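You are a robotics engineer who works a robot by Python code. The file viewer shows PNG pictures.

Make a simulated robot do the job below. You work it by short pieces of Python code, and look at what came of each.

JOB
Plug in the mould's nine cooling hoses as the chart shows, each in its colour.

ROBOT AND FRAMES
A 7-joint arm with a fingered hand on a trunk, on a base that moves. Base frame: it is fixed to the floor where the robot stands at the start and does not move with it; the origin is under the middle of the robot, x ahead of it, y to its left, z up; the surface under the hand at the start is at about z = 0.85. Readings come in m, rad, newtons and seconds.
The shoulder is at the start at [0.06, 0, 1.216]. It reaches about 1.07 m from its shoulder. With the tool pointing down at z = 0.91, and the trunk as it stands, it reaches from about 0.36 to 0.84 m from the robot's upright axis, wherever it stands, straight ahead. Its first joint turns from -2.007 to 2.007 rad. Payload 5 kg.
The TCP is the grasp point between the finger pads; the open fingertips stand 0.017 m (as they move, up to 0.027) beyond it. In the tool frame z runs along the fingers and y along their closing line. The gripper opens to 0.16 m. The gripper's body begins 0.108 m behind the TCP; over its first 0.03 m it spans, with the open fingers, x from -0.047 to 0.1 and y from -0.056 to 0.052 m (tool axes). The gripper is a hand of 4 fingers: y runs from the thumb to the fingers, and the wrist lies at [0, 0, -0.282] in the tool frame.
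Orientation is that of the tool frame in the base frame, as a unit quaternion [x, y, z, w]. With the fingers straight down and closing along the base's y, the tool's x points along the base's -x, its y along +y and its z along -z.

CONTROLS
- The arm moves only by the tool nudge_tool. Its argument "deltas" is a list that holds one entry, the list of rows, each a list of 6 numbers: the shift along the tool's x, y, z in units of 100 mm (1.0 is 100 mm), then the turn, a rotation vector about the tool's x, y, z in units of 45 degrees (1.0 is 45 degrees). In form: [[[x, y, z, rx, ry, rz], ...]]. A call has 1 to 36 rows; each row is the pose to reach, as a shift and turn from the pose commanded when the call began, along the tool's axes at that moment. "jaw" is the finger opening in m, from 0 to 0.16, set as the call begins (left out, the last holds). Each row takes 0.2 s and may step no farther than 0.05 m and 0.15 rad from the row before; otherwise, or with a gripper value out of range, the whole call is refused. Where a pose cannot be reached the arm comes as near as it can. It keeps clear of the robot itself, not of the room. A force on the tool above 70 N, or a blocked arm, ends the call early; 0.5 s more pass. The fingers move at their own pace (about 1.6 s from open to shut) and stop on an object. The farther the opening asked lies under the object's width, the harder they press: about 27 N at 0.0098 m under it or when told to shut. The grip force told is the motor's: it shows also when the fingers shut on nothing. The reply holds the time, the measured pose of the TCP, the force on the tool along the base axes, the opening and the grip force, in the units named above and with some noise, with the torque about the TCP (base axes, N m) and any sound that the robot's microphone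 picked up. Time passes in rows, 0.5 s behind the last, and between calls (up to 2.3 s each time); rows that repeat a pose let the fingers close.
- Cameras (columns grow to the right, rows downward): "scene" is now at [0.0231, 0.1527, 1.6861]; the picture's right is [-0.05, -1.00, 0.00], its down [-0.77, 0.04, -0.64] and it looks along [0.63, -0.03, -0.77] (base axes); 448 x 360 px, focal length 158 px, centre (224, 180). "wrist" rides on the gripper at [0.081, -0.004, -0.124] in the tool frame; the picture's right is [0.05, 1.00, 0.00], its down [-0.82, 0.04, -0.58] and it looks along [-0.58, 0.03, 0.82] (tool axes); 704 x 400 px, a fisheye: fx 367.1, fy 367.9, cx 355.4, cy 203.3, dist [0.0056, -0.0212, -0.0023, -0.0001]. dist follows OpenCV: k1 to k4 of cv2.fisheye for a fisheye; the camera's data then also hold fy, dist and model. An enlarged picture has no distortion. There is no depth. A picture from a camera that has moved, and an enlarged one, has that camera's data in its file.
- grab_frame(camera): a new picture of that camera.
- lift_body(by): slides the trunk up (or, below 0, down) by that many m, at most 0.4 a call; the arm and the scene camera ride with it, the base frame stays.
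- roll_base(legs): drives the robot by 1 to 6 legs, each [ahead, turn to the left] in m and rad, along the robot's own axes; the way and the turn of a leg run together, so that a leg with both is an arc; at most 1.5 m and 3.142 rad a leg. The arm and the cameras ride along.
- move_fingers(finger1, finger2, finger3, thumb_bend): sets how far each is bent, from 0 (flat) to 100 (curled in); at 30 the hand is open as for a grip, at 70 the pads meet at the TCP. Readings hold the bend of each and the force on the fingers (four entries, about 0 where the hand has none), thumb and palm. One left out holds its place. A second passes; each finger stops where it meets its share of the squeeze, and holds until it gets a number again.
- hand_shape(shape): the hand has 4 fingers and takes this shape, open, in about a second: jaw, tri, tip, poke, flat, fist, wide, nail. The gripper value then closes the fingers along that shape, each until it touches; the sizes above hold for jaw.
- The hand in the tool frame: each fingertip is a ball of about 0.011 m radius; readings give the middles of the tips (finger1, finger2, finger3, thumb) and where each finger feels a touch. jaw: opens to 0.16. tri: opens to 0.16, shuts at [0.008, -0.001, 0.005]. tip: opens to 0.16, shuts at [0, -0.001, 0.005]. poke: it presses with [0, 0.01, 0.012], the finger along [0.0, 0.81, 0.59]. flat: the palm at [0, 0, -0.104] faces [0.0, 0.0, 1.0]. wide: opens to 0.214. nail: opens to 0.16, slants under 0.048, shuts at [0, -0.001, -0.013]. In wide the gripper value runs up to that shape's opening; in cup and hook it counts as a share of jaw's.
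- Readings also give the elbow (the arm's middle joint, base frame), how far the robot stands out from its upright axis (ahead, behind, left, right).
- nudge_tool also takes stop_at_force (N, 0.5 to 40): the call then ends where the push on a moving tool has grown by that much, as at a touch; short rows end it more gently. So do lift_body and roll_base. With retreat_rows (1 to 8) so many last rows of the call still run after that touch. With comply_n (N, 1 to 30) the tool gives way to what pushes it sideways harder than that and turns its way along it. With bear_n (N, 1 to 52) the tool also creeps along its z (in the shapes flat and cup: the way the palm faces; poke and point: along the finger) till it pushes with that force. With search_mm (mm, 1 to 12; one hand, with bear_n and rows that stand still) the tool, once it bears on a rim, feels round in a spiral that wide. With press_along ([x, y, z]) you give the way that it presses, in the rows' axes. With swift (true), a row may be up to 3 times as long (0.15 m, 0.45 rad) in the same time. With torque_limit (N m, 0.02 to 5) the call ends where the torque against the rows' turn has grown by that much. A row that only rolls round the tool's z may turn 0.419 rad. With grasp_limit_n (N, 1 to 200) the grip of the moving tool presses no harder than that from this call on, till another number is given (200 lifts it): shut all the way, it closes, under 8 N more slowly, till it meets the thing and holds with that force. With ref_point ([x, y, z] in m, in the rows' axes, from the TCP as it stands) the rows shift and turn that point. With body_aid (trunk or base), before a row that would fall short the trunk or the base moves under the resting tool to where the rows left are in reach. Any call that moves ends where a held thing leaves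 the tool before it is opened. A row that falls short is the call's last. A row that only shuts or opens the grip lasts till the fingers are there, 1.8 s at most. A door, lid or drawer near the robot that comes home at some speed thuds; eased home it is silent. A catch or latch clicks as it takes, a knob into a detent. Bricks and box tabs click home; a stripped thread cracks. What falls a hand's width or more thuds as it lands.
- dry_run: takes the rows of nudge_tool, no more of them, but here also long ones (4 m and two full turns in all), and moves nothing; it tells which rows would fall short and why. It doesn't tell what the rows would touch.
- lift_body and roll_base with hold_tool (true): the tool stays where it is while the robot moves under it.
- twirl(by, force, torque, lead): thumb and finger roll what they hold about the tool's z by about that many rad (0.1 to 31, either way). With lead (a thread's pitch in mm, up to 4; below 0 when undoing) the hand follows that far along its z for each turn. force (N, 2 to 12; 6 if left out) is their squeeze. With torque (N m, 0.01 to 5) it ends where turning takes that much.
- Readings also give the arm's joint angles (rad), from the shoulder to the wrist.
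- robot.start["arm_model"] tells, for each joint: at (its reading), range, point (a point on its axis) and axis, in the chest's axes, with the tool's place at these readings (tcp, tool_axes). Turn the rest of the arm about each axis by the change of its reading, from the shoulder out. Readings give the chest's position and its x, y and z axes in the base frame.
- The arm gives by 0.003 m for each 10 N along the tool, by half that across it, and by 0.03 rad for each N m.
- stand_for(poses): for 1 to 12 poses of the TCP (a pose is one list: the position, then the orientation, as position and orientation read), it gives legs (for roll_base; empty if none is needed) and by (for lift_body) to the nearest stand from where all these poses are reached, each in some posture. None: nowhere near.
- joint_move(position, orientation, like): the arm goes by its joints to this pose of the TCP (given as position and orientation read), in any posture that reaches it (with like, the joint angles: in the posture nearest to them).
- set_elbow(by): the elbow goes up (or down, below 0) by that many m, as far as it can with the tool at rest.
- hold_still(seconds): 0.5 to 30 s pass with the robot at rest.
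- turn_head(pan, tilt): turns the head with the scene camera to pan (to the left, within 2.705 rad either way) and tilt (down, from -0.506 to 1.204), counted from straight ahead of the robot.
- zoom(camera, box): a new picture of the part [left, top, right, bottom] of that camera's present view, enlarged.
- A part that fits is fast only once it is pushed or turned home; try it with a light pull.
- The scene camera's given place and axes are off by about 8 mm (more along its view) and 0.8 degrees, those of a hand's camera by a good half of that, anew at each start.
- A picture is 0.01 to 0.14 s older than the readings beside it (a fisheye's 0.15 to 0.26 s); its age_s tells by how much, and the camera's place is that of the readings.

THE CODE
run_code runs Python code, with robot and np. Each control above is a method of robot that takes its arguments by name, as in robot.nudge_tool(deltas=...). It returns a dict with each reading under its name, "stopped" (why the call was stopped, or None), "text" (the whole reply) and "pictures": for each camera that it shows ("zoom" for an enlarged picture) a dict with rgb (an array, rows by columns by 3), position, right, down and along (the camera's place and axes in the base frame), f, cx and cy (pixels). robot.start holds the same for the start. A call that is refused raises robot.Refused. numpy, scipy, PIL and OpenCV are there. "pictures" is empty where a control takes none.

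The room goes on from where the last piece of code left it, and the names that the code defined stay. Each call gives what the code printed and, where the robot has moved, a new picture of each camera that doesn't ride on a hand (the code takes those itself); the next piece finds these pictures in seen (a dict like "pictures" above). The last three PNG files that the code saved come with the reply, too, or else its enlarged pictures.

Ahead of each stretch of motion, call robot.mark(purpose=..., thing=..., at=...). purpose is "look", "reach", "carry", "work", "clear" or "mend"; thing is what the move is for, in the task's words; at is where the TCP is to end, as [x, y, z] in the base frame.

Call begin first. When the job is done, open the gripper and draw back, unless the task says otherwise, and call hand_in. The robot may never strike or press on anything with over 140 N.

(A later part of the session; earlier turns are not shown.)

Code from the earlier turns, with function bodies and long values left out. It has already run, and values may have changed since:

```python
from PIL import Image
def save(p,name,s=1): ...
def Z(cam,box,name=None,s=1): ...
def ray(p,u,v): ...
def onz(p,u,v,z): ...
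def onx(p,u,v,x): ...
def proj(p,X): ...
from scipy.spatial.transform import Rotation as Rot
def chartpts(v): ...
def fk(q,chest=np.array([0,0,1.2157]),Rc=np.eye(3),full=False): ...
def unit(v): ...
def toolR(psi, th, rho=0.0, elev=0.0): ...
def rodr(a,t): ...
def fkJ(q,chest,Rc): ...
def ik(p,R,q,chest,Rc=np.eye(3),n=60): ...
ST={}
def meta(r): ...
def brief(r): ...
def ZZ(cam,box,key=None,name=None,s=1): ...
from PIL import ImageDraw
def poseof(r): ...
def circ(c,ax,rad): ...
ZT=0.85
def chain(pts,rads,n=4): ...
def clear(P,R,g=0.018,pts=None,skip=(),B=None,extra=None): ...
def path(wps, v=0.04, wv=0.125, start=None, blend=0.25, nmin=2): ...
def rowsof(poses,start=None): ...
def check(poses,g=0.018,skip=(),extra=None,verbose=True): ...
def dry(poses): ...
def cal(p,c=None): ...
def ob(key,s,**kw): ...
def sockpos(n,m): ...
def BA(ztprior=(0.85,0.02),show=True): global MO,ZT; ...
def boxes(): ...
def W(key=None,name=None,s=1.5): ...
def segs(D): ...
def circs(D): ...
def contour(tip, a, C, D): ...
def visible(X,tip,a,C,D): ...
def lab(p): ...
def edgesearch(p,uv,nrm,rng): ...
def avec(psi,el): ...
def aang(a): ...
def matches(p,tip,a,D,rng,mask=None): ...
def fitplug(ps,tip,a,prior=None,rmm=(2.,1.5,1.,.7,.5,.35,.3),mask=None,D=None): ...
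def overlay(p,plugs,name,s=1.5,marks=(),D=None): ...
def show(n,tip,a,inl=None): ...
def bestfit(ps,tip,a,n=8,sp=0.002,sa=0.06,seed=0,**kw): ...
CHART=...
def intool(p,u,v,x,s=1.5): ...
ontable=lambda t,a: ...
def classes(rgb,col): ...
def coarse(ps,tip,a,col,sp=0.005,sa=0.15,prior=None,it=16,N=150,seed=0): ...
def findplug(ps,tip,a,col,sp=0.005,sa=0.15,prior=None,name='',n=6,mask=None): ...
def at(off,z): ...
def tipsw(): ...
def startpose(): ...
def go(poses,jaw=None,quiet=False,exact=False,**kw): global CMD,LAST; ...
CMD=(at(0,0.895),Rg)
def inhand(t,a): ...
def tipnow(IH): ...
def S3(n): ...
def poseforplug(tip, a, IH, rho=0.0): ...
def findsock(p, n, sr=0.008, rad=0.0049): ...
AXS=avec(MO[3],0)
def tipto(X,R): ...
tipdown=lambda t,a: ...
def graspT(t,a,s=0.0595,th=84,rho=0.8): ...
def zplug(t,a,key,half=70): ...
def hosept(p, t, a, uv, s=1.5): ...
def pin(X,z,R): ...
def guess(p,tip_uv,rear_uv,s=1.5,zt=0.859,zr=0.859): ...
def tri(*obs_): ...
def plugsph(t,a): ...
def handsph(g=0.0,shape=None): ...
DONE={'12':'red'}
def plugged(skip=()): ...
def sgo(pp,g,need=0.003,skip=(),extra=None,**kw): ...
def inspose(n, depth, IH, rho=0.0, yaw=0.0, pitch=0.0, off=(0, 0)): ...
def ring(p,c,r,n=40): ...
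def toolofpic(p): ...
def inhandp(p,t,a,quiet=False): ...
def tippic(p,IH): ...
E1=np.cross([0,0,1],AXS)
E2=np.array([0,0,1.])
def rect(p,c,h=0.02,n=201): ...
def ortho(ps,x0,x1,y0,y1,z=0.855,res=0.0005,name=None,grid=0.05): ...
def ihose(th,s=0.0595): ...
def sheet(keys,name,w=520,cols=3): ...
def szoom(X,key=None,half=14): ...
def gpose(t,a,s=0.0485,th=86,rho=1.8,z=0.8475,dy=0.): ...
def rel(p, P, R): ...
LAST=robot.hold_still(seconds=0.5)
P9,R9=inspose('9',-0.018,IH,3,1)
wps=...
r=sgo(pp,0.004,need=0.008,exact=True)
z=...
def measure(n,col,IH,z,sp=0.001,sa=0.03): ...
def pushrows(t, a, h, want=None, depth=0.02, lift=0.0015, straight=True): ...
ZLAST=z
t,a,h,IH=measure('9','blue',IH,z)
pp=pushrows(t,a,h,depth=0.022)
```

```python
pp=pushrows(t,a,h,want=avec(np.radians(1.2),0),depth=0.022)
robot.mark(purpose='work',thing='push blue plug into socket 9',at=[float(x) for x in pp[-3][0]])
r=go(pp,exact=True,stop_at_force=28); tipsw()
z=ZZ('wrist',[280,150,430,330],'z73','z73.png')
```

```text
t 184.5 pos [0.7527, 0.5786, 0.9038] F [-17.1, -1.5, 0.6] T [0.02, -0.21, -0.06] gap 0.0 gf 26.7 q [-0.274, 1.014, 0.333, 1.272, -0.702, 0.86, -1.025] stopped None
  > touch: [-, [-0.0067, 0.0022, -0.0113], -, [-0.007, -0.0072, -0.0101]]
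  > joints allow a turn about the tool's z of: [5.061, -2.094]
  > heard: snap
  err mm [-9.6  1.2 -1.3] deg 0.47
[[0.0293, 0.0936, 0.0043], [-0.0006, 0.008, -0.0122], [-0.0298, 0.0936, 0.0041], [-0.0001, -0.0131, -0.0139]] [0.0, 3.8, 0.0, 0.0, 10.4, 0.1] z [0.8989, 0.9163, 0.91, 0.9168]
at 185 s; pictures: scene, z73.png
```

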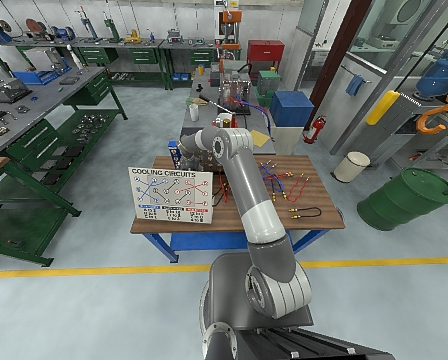

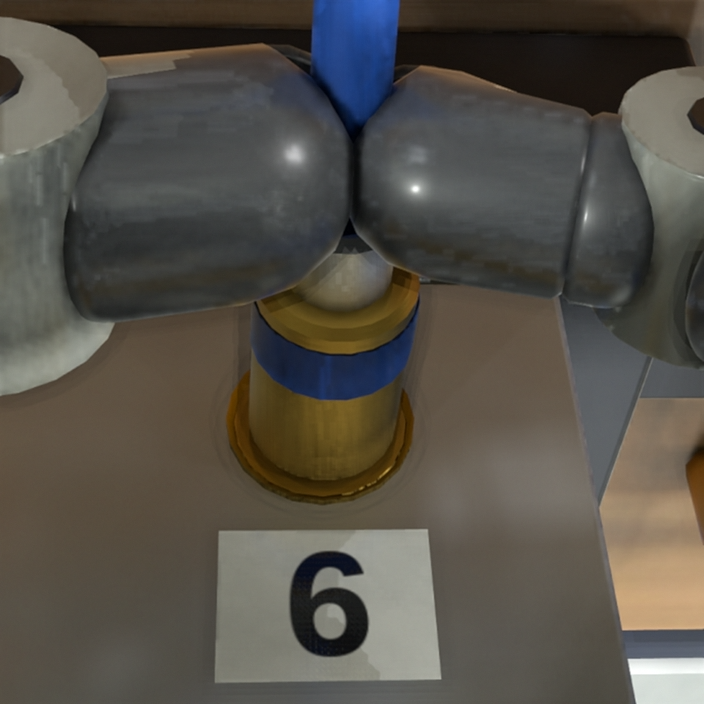

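```python
DONE['9']='blue'
P0,R0=CMD; Pb=P0-AXS*0.011+[0,0.0005,-0.001]
r=go([(P0-AXS*0.005,R0),(Pb,R0)],exact=True)
Rh=toolR(-28,88,8); Ph=np.array([0.675,0.445,0.965])
robot.mark(purpose='clear',thing='blue plug in 9',at=[0.735,0.565,0.965])
pp=[(Pb,R0),(Pb,R0)]+path([(Pb-R0[:,2]*0.04,R0)],start=(Pb,R0),v=0.03)
r=sgo(pp,0.022,need=0.0,skip=('p9',),jaw=0.022,exact=True)
robot.mark(purpose='reach',thing='black hose under the red loop',at=[0.675,0.43,0.88])
pp=path([(np.array([0.70,0.52,0.985]),toolR(-12,86,5)),(Ph,Rh)],v=0.035)
r=sgo(pp,0.09,jaw=0.09,exact=True); tipsw()
w=W('w74','w74.png',1.5); s=ZZ('scene',[195,160,255,220],'s74','s74.png',1.5)
```

```text
t 185.2 pos [0.7529, 0.5778, 0.9048] F [3.2, 0.8, -0.3] T [0.03, 0.03, 0.03] gap 0.0 gf 27.3 q [-0.276, 0.997, 0.33, 1.3, -0.702, 0.838, -1.005] stopped None
  > touch: [-, [-0.0076, 0.0025, -0.0098], -, [-0.0072, -0.0052, -0.0099]]
  > joints allow a turn about the tool's z of: [5.061, -2.094]
  err mm [ 1.6 -0.2  0.7] deg 0.38
5 rows; ik err 0.0001 q [-0.26  0.92  0.35  1.34 -0.69  0.89 -1.03] 
  clear: [(0.0109, ('f3', 'postL'), 0), (0.0156, ('palm', 'top'), 3), (0.0171, ('palm', 'mould'), 0), (0.0227, ('f3', 'mould'), 0), (0.0244, ('f3', 'top'), 4), (0.0335, ('wr', 'top'), 0)]
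t 187.3 pos [0.7422, 0.5754, 0.9424] F [0.1, 1.1, -0.5] T [0.04, -0.03, 0.03] gap 0.0229 gf 0.0 q [-0.264, 0.922, 0.346, 1.342, -0.693, 0.881, -1.03] stopped None
  > joints allow a turn about the tool's z of: [5.236, -2.094]
  err mm [-1.4 -0.5 -0.9] deg 0.08
7 rows; ik err 0.0001 q [-0.01  0.69  0.36  1.72 -0.45  0.76 -0.8 ] 
  clear: [(-0.0032, ('cam', 'chart'), 6), (0.0204, ('palm', 'top'), 0), (0.0212, ('f3', 'postL'), 0), (0.0264, ('f3', 'top'), 0), (0.0292, ('f3', 'mould'), 6), (0.0308, ('palm', 'chart'), 6)]
NOT RUN
[[0.0304, 0.1222, -0.0118], [0.0001, 0.0217, -0.0124], [-0.03, 0.1248, -0.0151], [-0.0009, -0.0234, -0.0131]] [0.1, 0.0, 0.0, 0.0, 0.1, 0.1] z [0.9545, 0.9557, 0.9694, 0.9542]
at 187 s; pictures: scene, w74.png, s74.png
```

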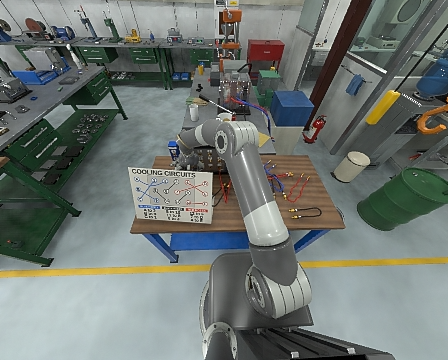

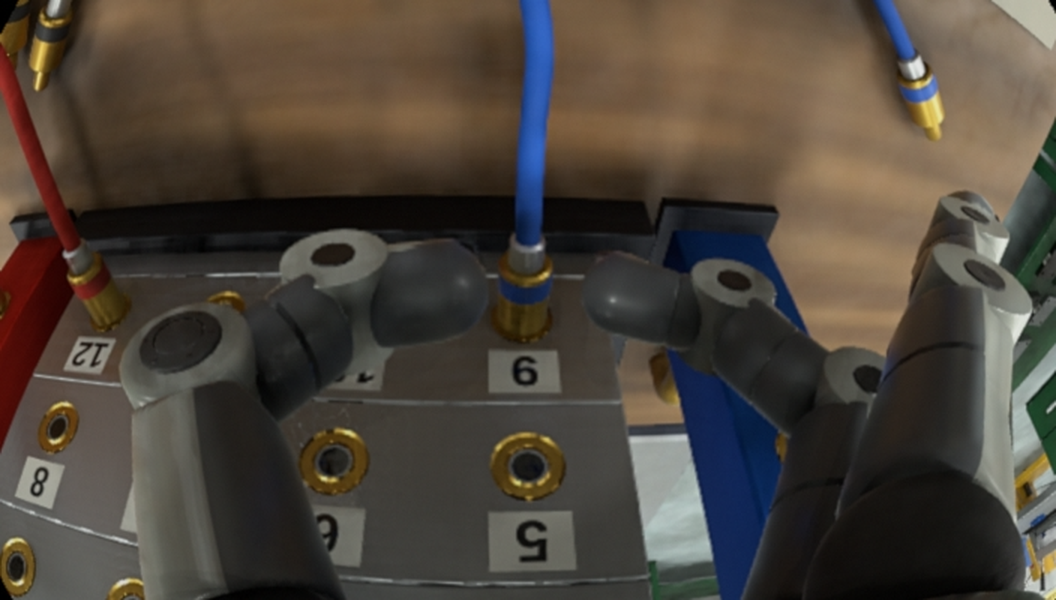

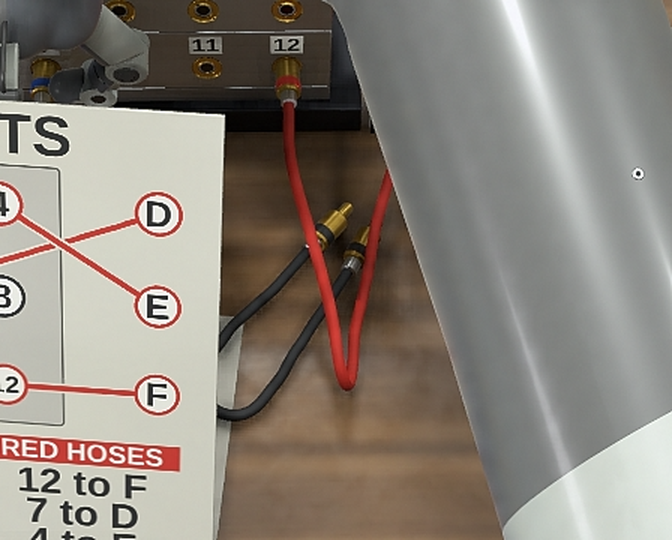

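```python
Rh=toolR(-15,88,12); Ph=np.array([0.678,0.468,0.948])
pp=path([(np.array([0.71,0.53,0.955]),toolR(-6,84,7)),(Ph,Rh)],v=0.03)
r=sgo(pp,0.088,jaw=0.088,exact=True); tipsw()
w=W('w75','w75.png',1.5); s=ZZ('scene',[195,160,255,220],'s75','s75.png',1.5)
```

```text
6 rows; ik err 0.0002 q [ 0.08  0.76  0.47  1.71 -0.45  0.71 -1.01] 
  clear: [(0.0071, ('cam', 'chart'), 5), (0.0217, ('palm', 'top'), 0), (0.0228, ('f3', 'postL'), 0), (0.0284, ('f3', 'top'), 0), (0.0312, ('palm', 'mould'), 0), (0.0325, ('f3', 'mould'), 0)]
t 189.0 pos [0.6772, 0.467, 0.9476] F [0.0, -0.1, -0.2] T [0.05, -0.02, 0.02] gap 0.088 gf 0.1 q [0.073, 0.75, 0.468, 1.714, -0.45, 0.707, -1.016] stopped None
  > joints allow a turn about the tool's z of: [5.411, -2.269]
  err mm [-0.8 -1.  -0.4] deg 0.39
[[0.0304, 0.1222, -0.0118], [0.0004, 0.0546, 0.0066], [-0.03, 0.1248, -0.0151], [0.0006, -0.0557, 0.0049]] [0.0, 0.0, 0.0, 0.0, 0.0, 0.1] z [0.9833, 0.9525, 0.9894, 0.9312]
at 189 s; pictures: scene, w75.png, s75.png
```

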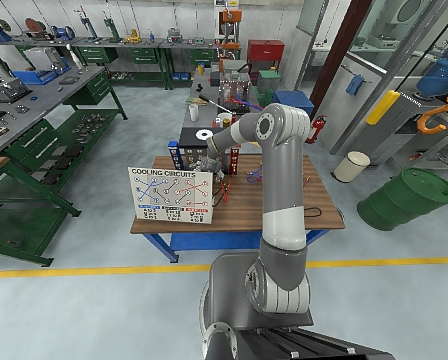

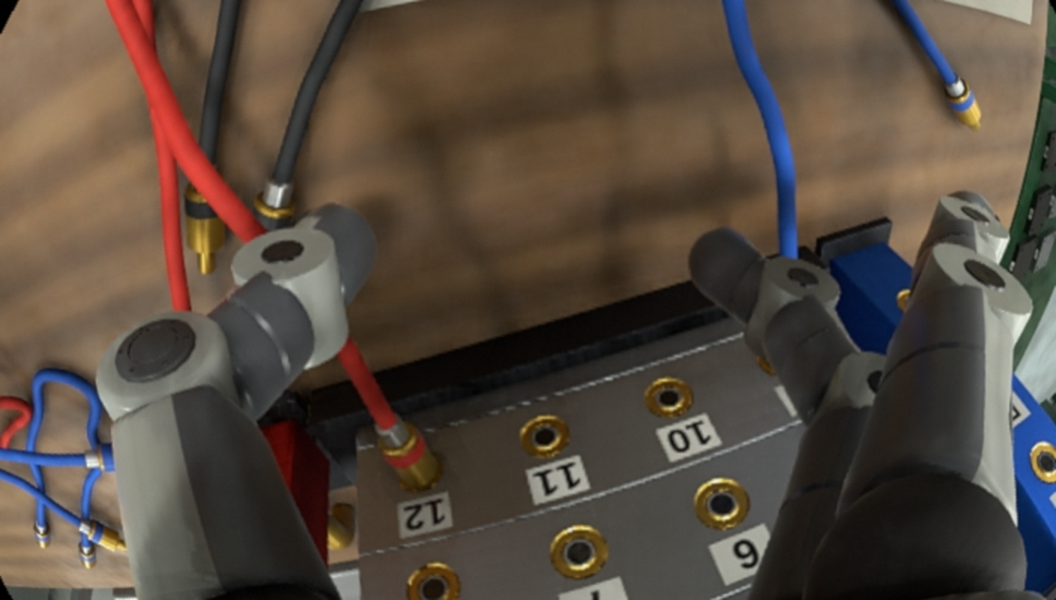

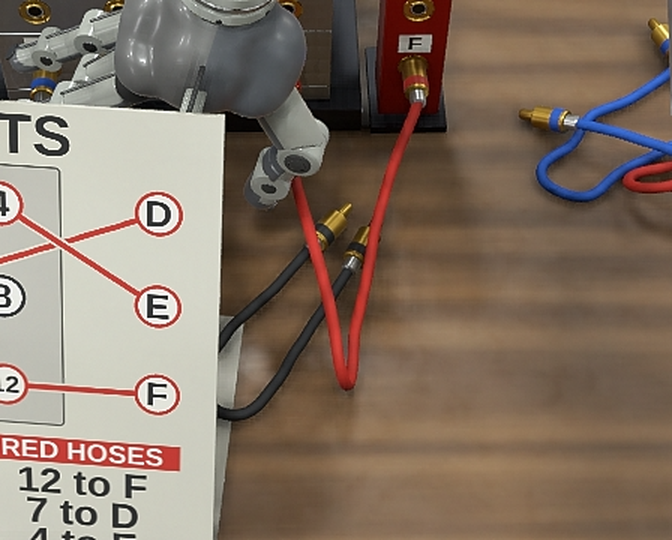

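```python
z=ZZ('wrist',[105,75,225,195],'z75')
s=szoom([0.68,0.355,0.86],'s75z',9)
tl,al=findplug([s],[0.708,0.351,0.859],avec(np.radians(-36),0),'black',prior=ontable,name='K1 left')
tr,ar=findplug([z],[0.70,0.33,0.859],avec(np.radians(-25),0),'black',prior=ontable,name='K1 right')
o1=overlay(z,[(tl,al),(tr,ar)],None,1); o2=overlay(s,[(tl,al),(tr,ar)],None,2)
S=Image.new('RGB',(1600,720)); S.paste(o1,(0,0)); S.paste(o2,(704,0)); S.save('o.png'); save(z,'z.png',1.5)
```

```text
K1 left tip [0.7047 0.3508 0.8584] psi -38.1 el -0.9 inl (76, 459)
K1 right tip [0.6892 0.3307 0.8583] psi -27.9 el 0.2 inl (77, 728)
at 189 s; pictures: o.png, z.png
```

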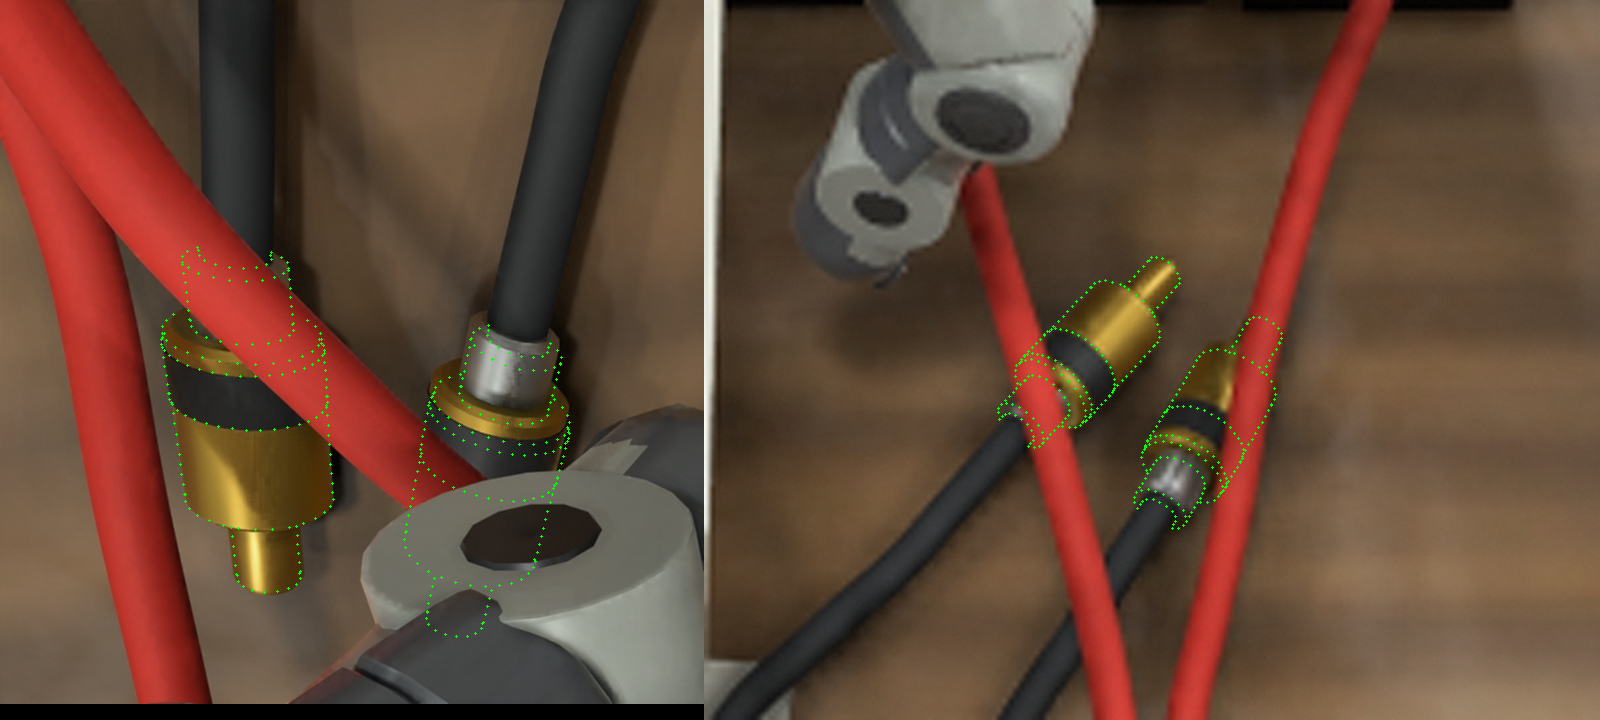

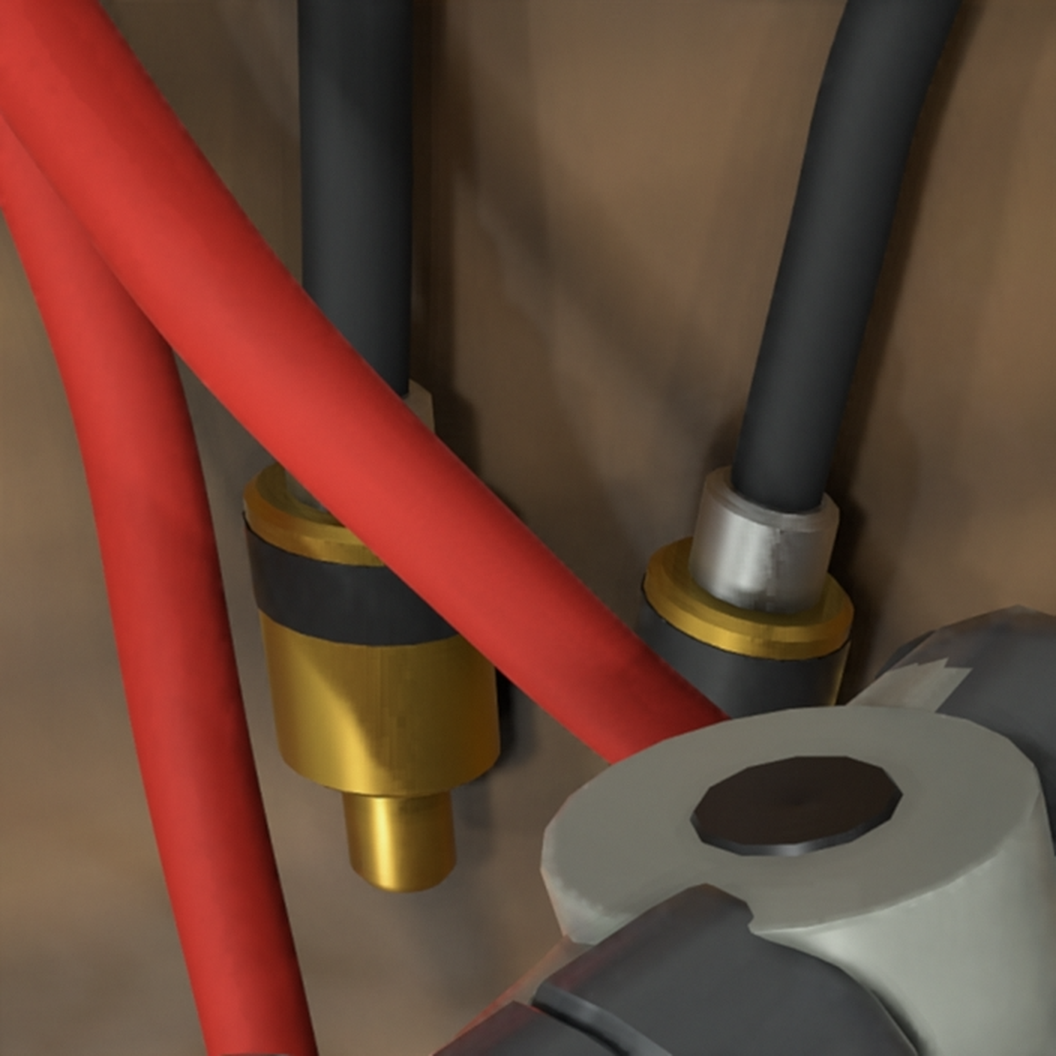

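```python
TH=np.array(LAST['fingertips'][3])
def bytip(X,R,tip): return (np.array(X,float)-R@tip,R)
wps=[bytip([0.652,0.408,0.888],toolR(-15,88,6),TH),bytip([0.648,0.376,0.880],toolR(-18,88,4),TH),bytip([0.647,0.373,0.8635],toolR(-18,88,4),TH)]
pp=path(wps,v=0.012,blend=0.1)
wps2=[bytip([0.664,0.401,0.8635],toolR(-14,88,7),TH),bytip([0.676,0.431,0.8635],toolR(-8,88,11),TH),bytip([0.681,0.459,0.8635],toolR(-2,88,14),TH)]
pp+=path(wps2,v=0.014,start=pp[-1])
robot.mark(purpose='work',thing='sweep a black hose leg out from under the red loop',at=[float(x) for x in pp[-1][0]])
r=sgo(pp,0.088,skip=('table',),exact=True,stop_at_force=None) if False else sgo(pp,0.088,skip=('table',),exact=True)
tipsw()
w=W('w76','w76.png',1.5); s=ZZ('scene',[195,160,255,220],'s76','s76.png',1.5)
```

```text
18 rows; ik err 0.0002 q [ 0.05  0.95  0.52  1.59 -0.52  0.68 -1.17] 
  clear: [(-0.0083, ('f3', 'p9'), 13), (-0.0033, ('cam', 'gusR'), 17), (0.0015, ('f2', 'p9'), 15), (0.0082, ('cam', 'chart'), 0), (0.0103, ('th', 'p12'), 16), (0.018, ('f1', 'p9'), 12)]
NOT RUN
[[0.0304, 0.1222, -0.0118], [0.0004, 0.0546, 0.0066], [-0.03, 0.1248, -0.0151], [0.0006, -0.0557, 0.0049]] [0.0, 0.0, 0.0, 0.0, 0.0, 0.1] z [0.9833, 0.9525, 0.9894, 0.9312]
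at 189 s; pictures: w76.png, s76.png
```

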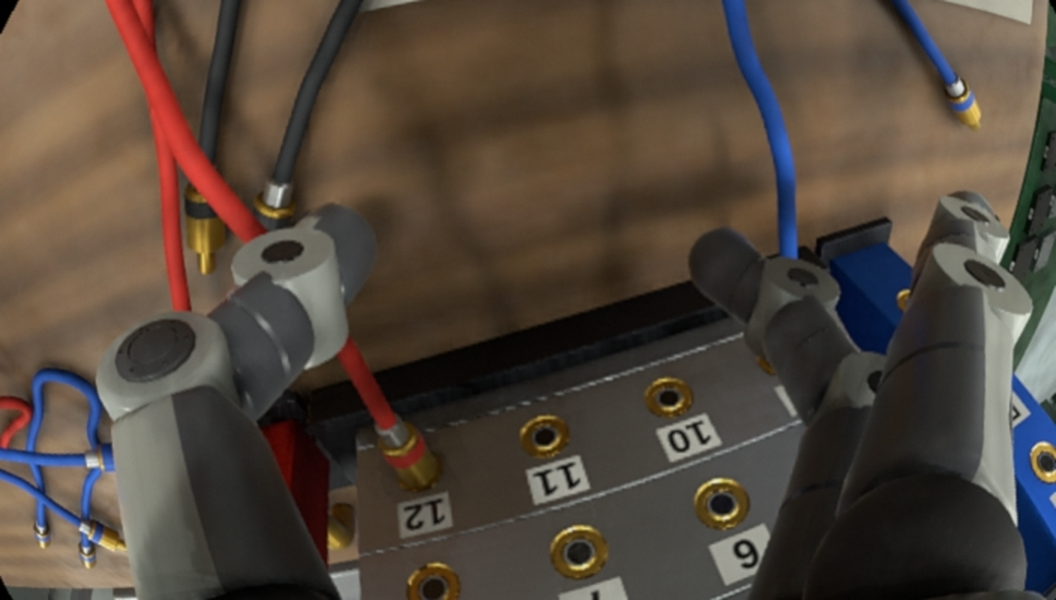

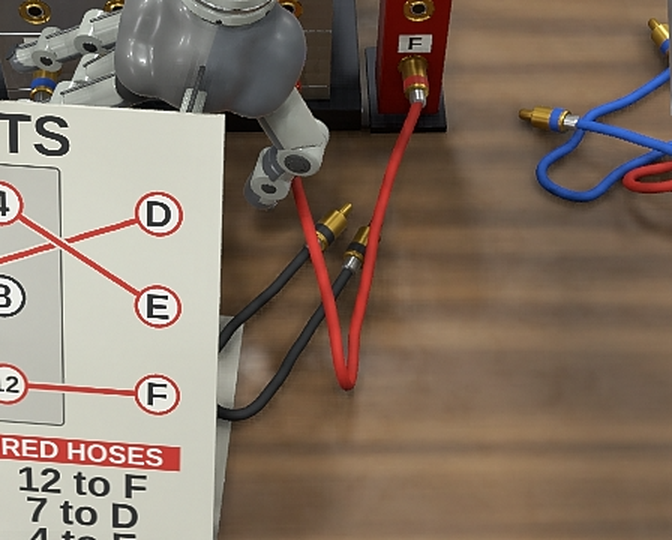

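```python
wps=[bytip([0.652,0.408,0.888],toolR(-12,92,8),TH),bytip([0.648,0.376,0.880],toolR(-12,93,5),TH),bytip([0.647,0.373,0.8635],toolR(-12,93,6),TH)]
pp=path(wps,v=0.012,blend=0.1)
wps2=[bytip([0.664,0.401,0.8635],toolR(-7,95,15),TH),bytip([0.676,0.431,0.8635],toolR(-2,96,17),TH),bytip([0.681,0.459,0.8635],toolR(2,96,17),TH)]
pp+=path(wps2,v=0.014,wv=0.08,start=pp[-1])
robot.mark(purpose='work',thing='sweep a black hose leg out from under the red loop',at=[float(x) for x in pp[-1][0]])
r=sgo(pp,0.088,need=0.0,skip=('table',),exact=True)
if r:
    tipsw(); w=W('w76','w76.png',1.5); s=ZZ('scene',[195,160,255,220],'s76','s76.png',1.5)
```

```text
19 rows; ik err 0.0001 q [ 0.11  1.04  0.59  1.45 -0.52  0.94 -1.44] 
  clear: [(-0.0017, ('th', 'p12'), 17), (-0.0009, ('f3', 'p9'), 13), (0.0084, ('cam', 'chart'), 0), (0.012, ('f2', 'p9'), 17), (0.0166, ('cam', 'gusR'), 18), (0.0271, ('fore', 'top'), 18)]
NOT RUN
at 189 s; pictures: none, as the robot has not moved
```

```python
def plugged(skip=()):
    return {'p'+n:np.vstack([plugsph(S3(n)+AXS*0.013,AXS)[2:],[np.r_[S3(n)-AXS*d,0.004] for d in(0.045,0.052)]]) for n in DONE if n not in skip}
r=sgo(pp,0.088,need=0.003,skip=('table',),exact=True)
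if r:
    tipsw(); w=W('w76','w76.png',1.5); s=ZZ('scene',[195,160,255,220],'s76','s76.png',1.5)
```

```text
19 rows; ik err 0.0001 q [ 0.11  1.04  0.59  1.45 -0.52  0.94 -1.44] 
  clear: [(0.0084, ('cam', 'chart'), 0), (0.0165, ('f3', 'p9'), 4), (0.0166, ('cam', 'gusR'), 18), (0.0271, ('fore', 'top'), 18), (0.0304, ('wr', 'top'), 18), (0.0346, ('th', 'p12'), 18)]
t 193.2 pos [0.6786, 0.5101, 0.8865] F [-0.7, -1.2, 2.5] T [-0.18, -0.04, -0.03] gap 0.0872 gf 0.0 q [0.105, 1.035, 0.588, 1.454, -0.515, 0.934, -1.431] stopped None
  > touch: [-, -, -, [-0.0078, -0.0641, 0.0161]]
  > joints allow a turn about the tool's z of: [5.76, -1.745]
  err mm [-1.7 -0.8  2.1] deg 0.34
[[0.0304, 0.1222, -0.0118], [-0.0004, 0.0537, 0.0049], [-0.03, 0.1248, -0.0151], [-0.0006, -0.0568, 0.0032]] [0.0, 0.0, 0.1, 0.1, 2.9, 0.0] z [0.9358, 0.8972, 0.9337, 0.8671]
at 193 s; pictures: scene, w76.png, s76.png
```

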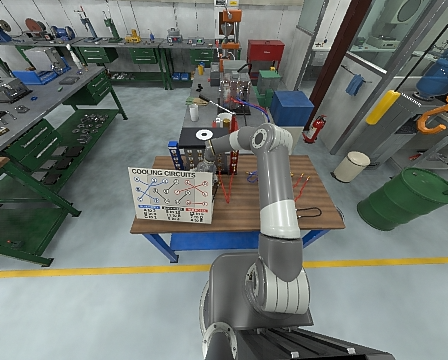

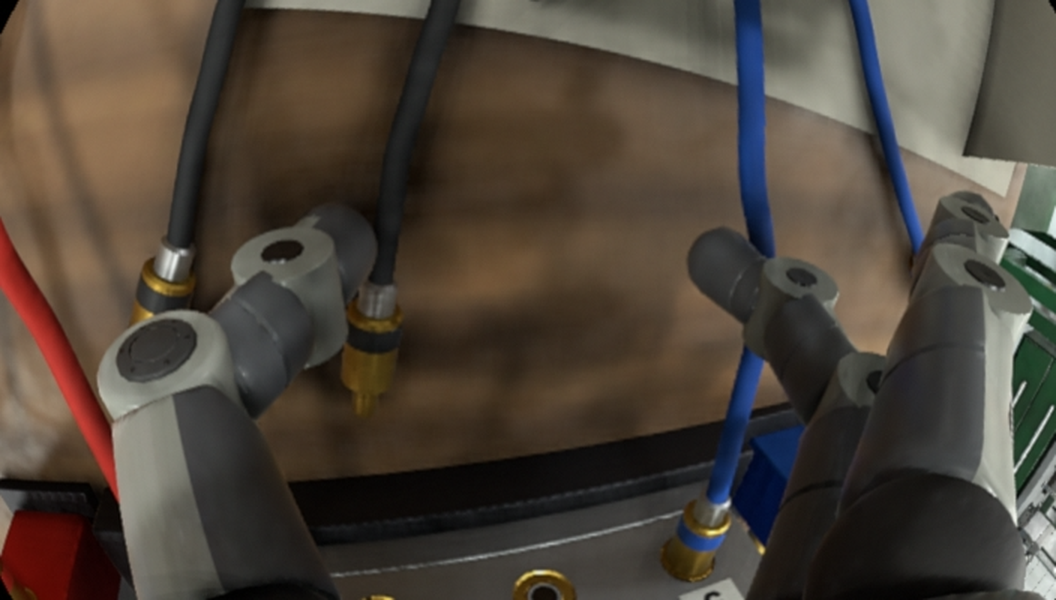

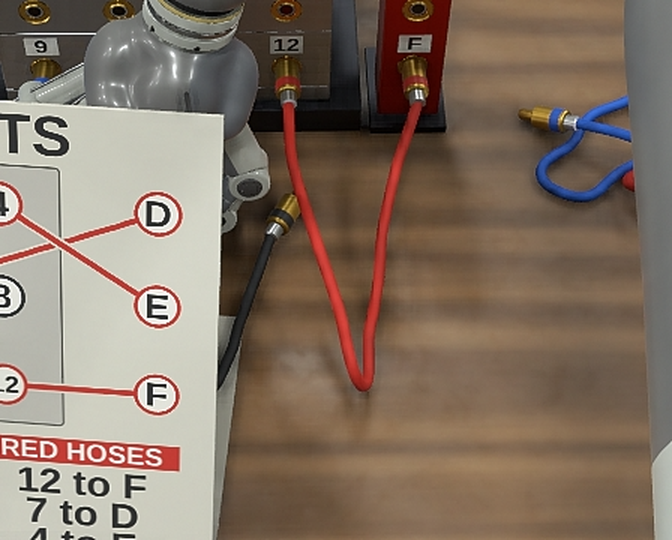

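```python
w=ST['w76']
t,a=guess(w,(365,415),(378,287)); z=zplug(t,a,'z76',60)
tl,al=findplug([z],t,a,'black',prior=ontable,name='K1 left')
s=szoom([0.69,0.41,0.86],'s76z',9)
tr,ar=findplug([s],[0.715,0.395,0.859],avec(np.radians(-28),0),'black',sp=0.008,prior=ontable,name='K1 right')
o1=overlay(z,[(tl,al),(tr,ar)],None,1); o2=overlay(s,[(tl,al),(tr,ar)],None,2)
S=Image.new('RGB',(1600,720)); S.paste(o1,(0,0)); S.paste(o2,(704,0)); S.save('o.png')
Pg,Rg=rel(z,*gpose(tl,al,0.0595,84,1.2,0.8478))
print(Pg); print(clear(Pg,Rg,0.017,skip=('table',),extra=dict(plugged(),nb=plugsph(tr,ar)))[:5])
```

```text
len 0.05008003206045314
K1 left tip [0.7441 0.4622 0.8574] psi -9.7 el -1.2 inl (79, 695)
K1 right tip [0.7221 0.3853 0.8588] psi -27.9 el -0.4 inl (89, 394)
[0.6895 0.4741 0.8475]
[(-0.0054, 'cam', 'gusR'), (0.0017, 'th', 'nb'), (0.0107, 'f3', 'p9'), (0.0248, 'wr', 'chart'), (0.0377, 'f3', 'mbase')]
at 193 s; pictures: o.png
```

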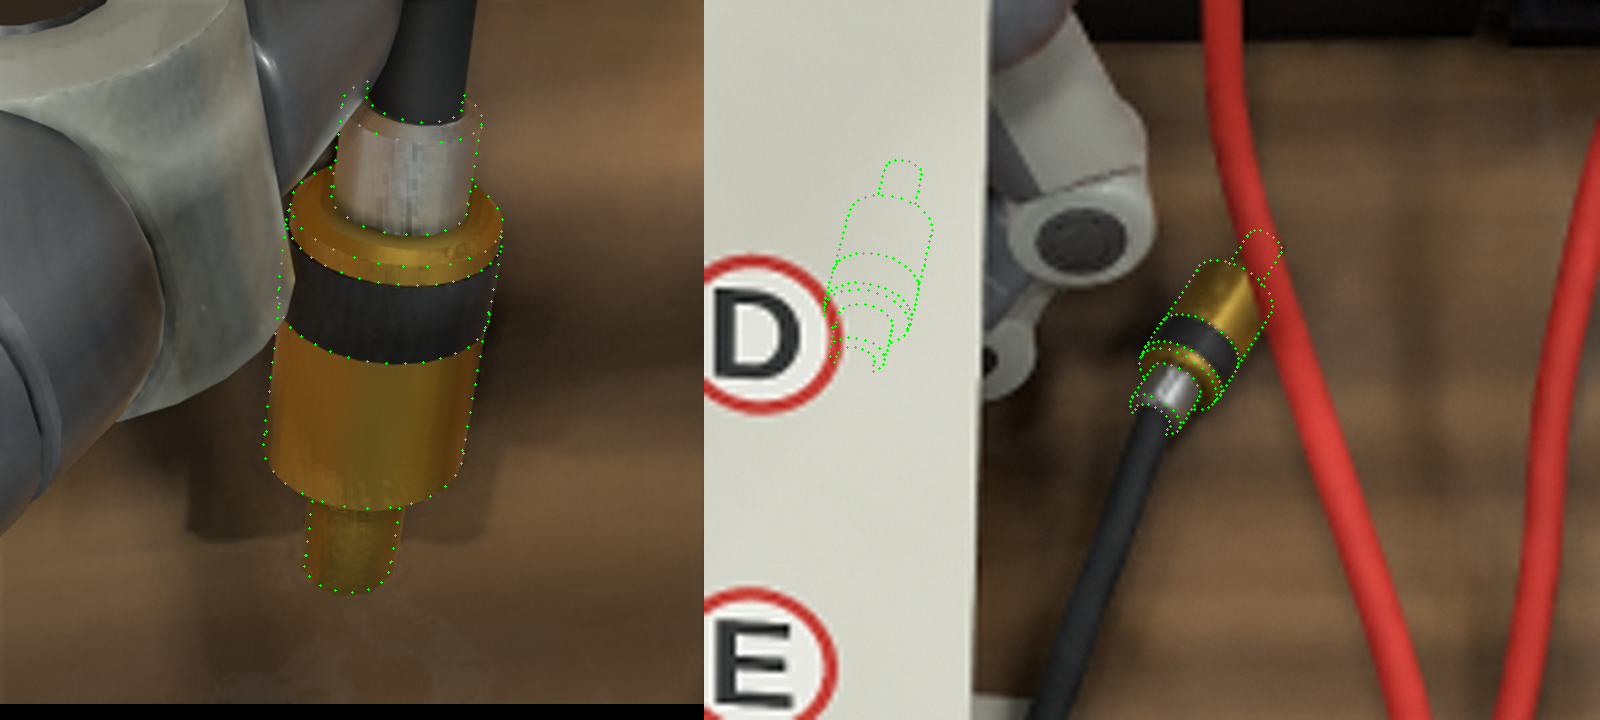

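```python
def drawboxes(p,names,s=1.5):
    q=cal(p); im=Image.fromarray(p['rgb']); im=im.resize((int(im.width*s),int(im.height*s)),Image.LANCZOS); d=ImageDraw.Draw(im); B=boxes()
    for n in names:
        c,Rb,h=B[n]
        for ax in range(3):
            for s1 in(-1,1):
                for s2 in(-1,1):
                    L=np.zeros((25,3)); L[:,ax]=np.linspace(-1,1,25); L[:,(ax+1)%3]=s1; L[:,(ax+2)%3]=s2
                    X=c+(L*h)@Rb.T; ok=((X-q['position'])@q['along'])>0.01
                    if ok.any():
                        for u,v in (proj(q,X[ok])+.5)*s: d.ellipse([u-1,v-1,u+1,v+1],fill='lime')
    return im
ks=[k for k in ST if ST[k].get('cam')=='wrist' and ST[k]['rgb'].shape[0]==400]
sheet(ks[:24],'a.png',w=400,cols=4)
print(ks); print(boxes()['gusR'],CHART)
```

```text
['w0', 'w1', 'w2', 'w3', 'w4', 'w8', 'w9', 'w10', 'w11', 'w12', 'w13', 'w14', 'w16', 'w17', 'w18', 'w19', 'w20', 'w23', 'w24', 'w27', 'w28', 'w29', 'w34', 'w35', 'w36', 'w37', 'w38', 'w39', 'w40', 'w41', 'w42', 'w44', 'w48', 'w49', 'w50', 'w51', 'w53', 'w56', 'w57', 'w61', 'w64', 'w69', 'w71', 'w72', 'w74', 'w75', 'w76']
(array([0.5525, 0.5073, 0.9332]), array([[ 0.9947,  0.1033,  0.    ],
       [-0.1033,  0.9947,  0.    ],
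       [ 0.    ,  0.    ,  1.    ]]), array([0.04 , 0.002, 0.08 ])) [ 0.4208  0.4488 -0.1035  0.4224  0.3018  0.5253]
at 193 s; pictures: a.png
```

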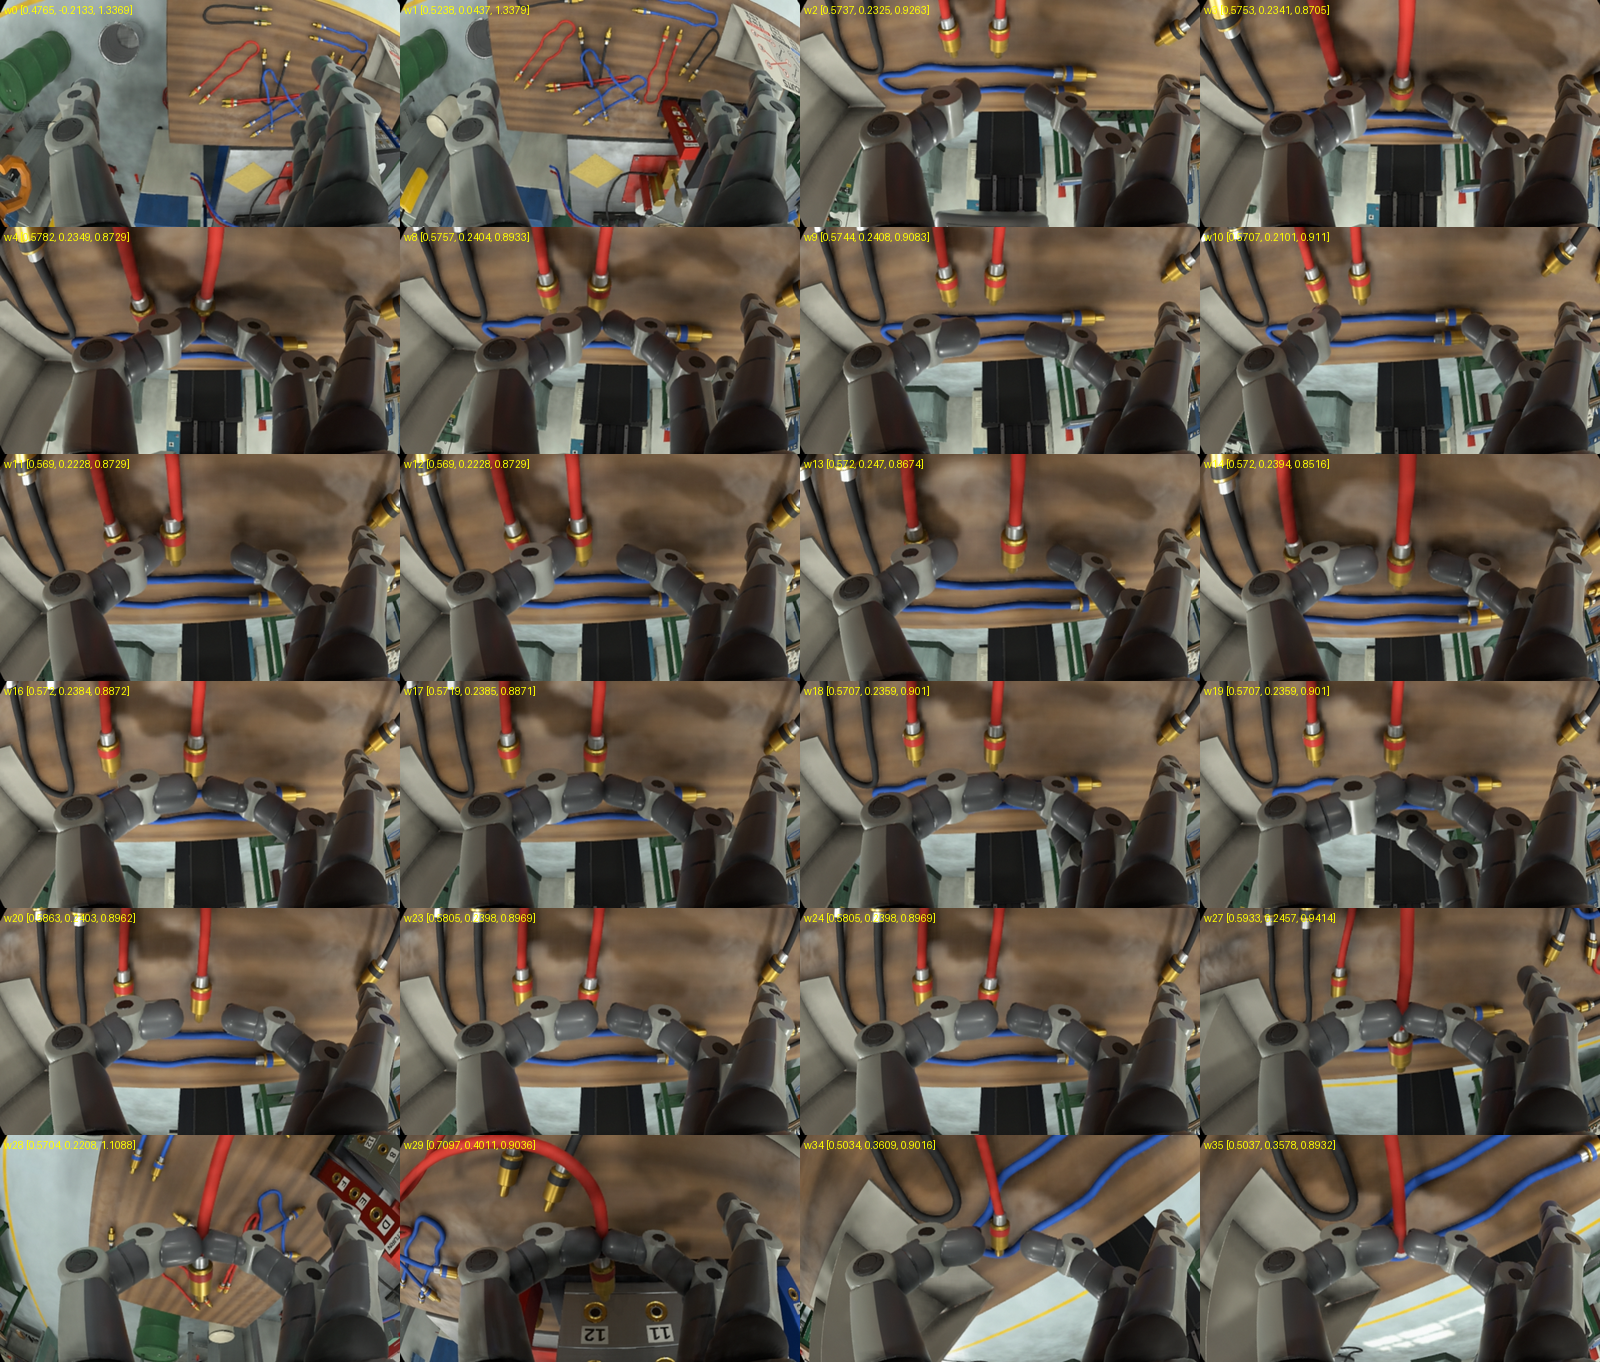

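```python
a=drawboxes(ST['w35'],['gusR','gusL'],2.2).crop((0,0,800,880)); b=drawboxes(ST['w2'],['gusR','gusL'],2.2).crop((0,0,700,880))
S=Image.new('RGB',(1500,880)); S.paste(a,(0,0)); S.paste(b,(800,0)); S.save('a.png')
a=drawboxes(ST['w1'],['gusR','gusL'],4).crop((2100,0,2816,700)); b=drawboxes(ST['w76'],['gusR','gusL'],2).crop((600,0,1408,700))
S=Image.new('RGB',(1530,700)); S.paste(a,(0,0)); S.paste(b,(720,0)); S.save('b.png')
```

```text
at 193 s; pictures: a.png, b.png
```

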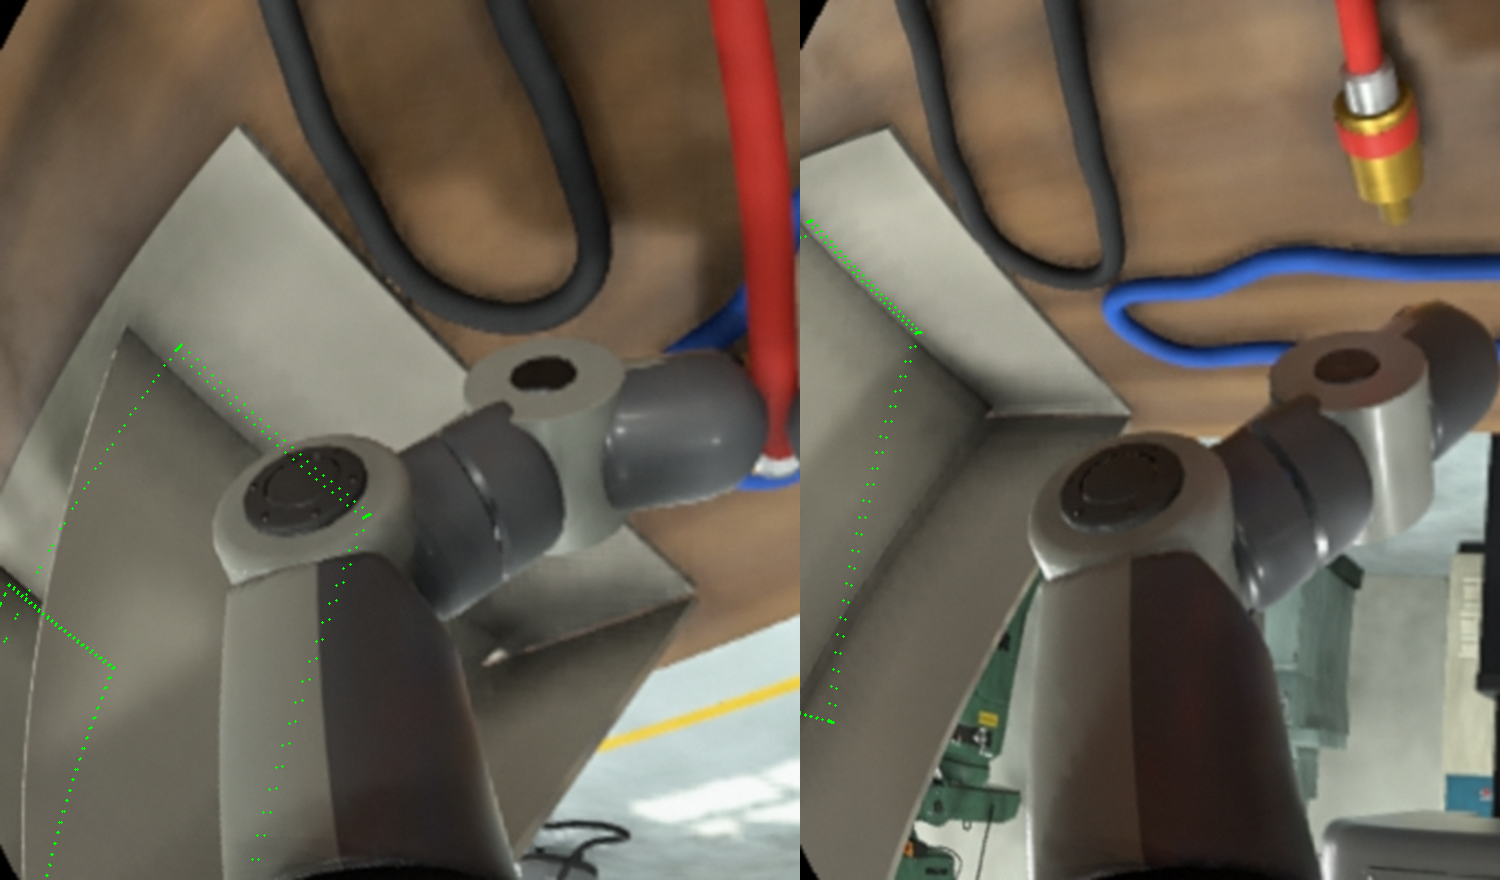

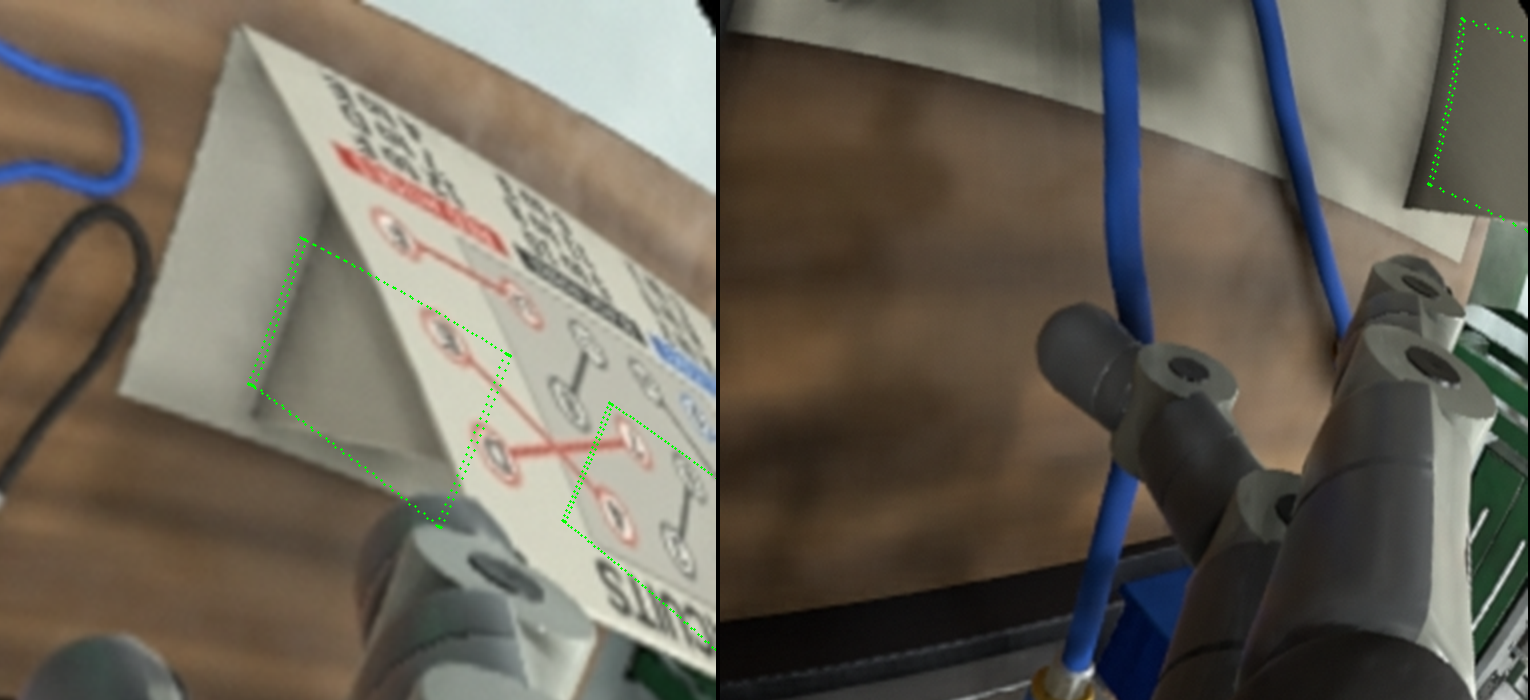

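```python
x,y,yaw,w_,h,lean=CHART; e=np.array([-np.sin(yaw),np.cos(yaw),0]); n=np.array([np.cos(yaw),np.sin(yaw),0]); b=np.array([x,y,ZT+.003])
q=cal(ST['w35']); c=onz(q,128/2.2,327/2.2,0.853); print('corner',c,(c-b)@n,(c-b)@e, 'plate',onz(q,238/2.2,126/2.2,0.853))
for u,v in((95,420),(60,540),(35,660),(22,800)):
    o,d=ray(q,u/2.2,v/2.2); X=o+d*((c-o)@e)/(d@e); print(X,(X-b)@n)
q=cal(ST['w1']); c1=onz(q,(2100+252)/4,418/4,0.853); print('corner',c1,(c1-b)@n,(c1-b)@e)
o,d=ray(q,(2100+452)/4,460/4); X=o+d*((c-o)@e)/(d@e); print(X,(X-b)@n)
q=cal(ST['w76']); c2=onz(q,(600+1406-720)/2,208/2,0.853); print('cornerL',c2,(c2-b)@n,(c2-b)@e,'plate',onz(q,(600+1460-720)/2,262/2,0.853))
```

```text
corner [0.6094 0.5122 0.853 ] 0.18110788259856034 0.08258095412098664 plate [0.6116 0.4285 0.853 ]
[0.6006 0.5131 0.884 ] 0.17219910802743424
[0.5913 0.5141 0.9187] 0.1628634584966926
[0.5833 0.5149 0.9496] 0.1548677036996126
[0.5743 0.5159 0.9828] 0.14581914511358343
corner [0.6099 0.5114 0.853 ] 0.1816300315709371 0.08181926854933683
[0.5679 0.5165 0.996 ] 0.13937132900295643
cornerL [0.6345 0.7635 0.853 ] 0.18012056019322417 0.33513907064376514 plate [0.6526 0.8427 0.853 ]
at 193 s; pictures: none, as the robot has not moved
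```

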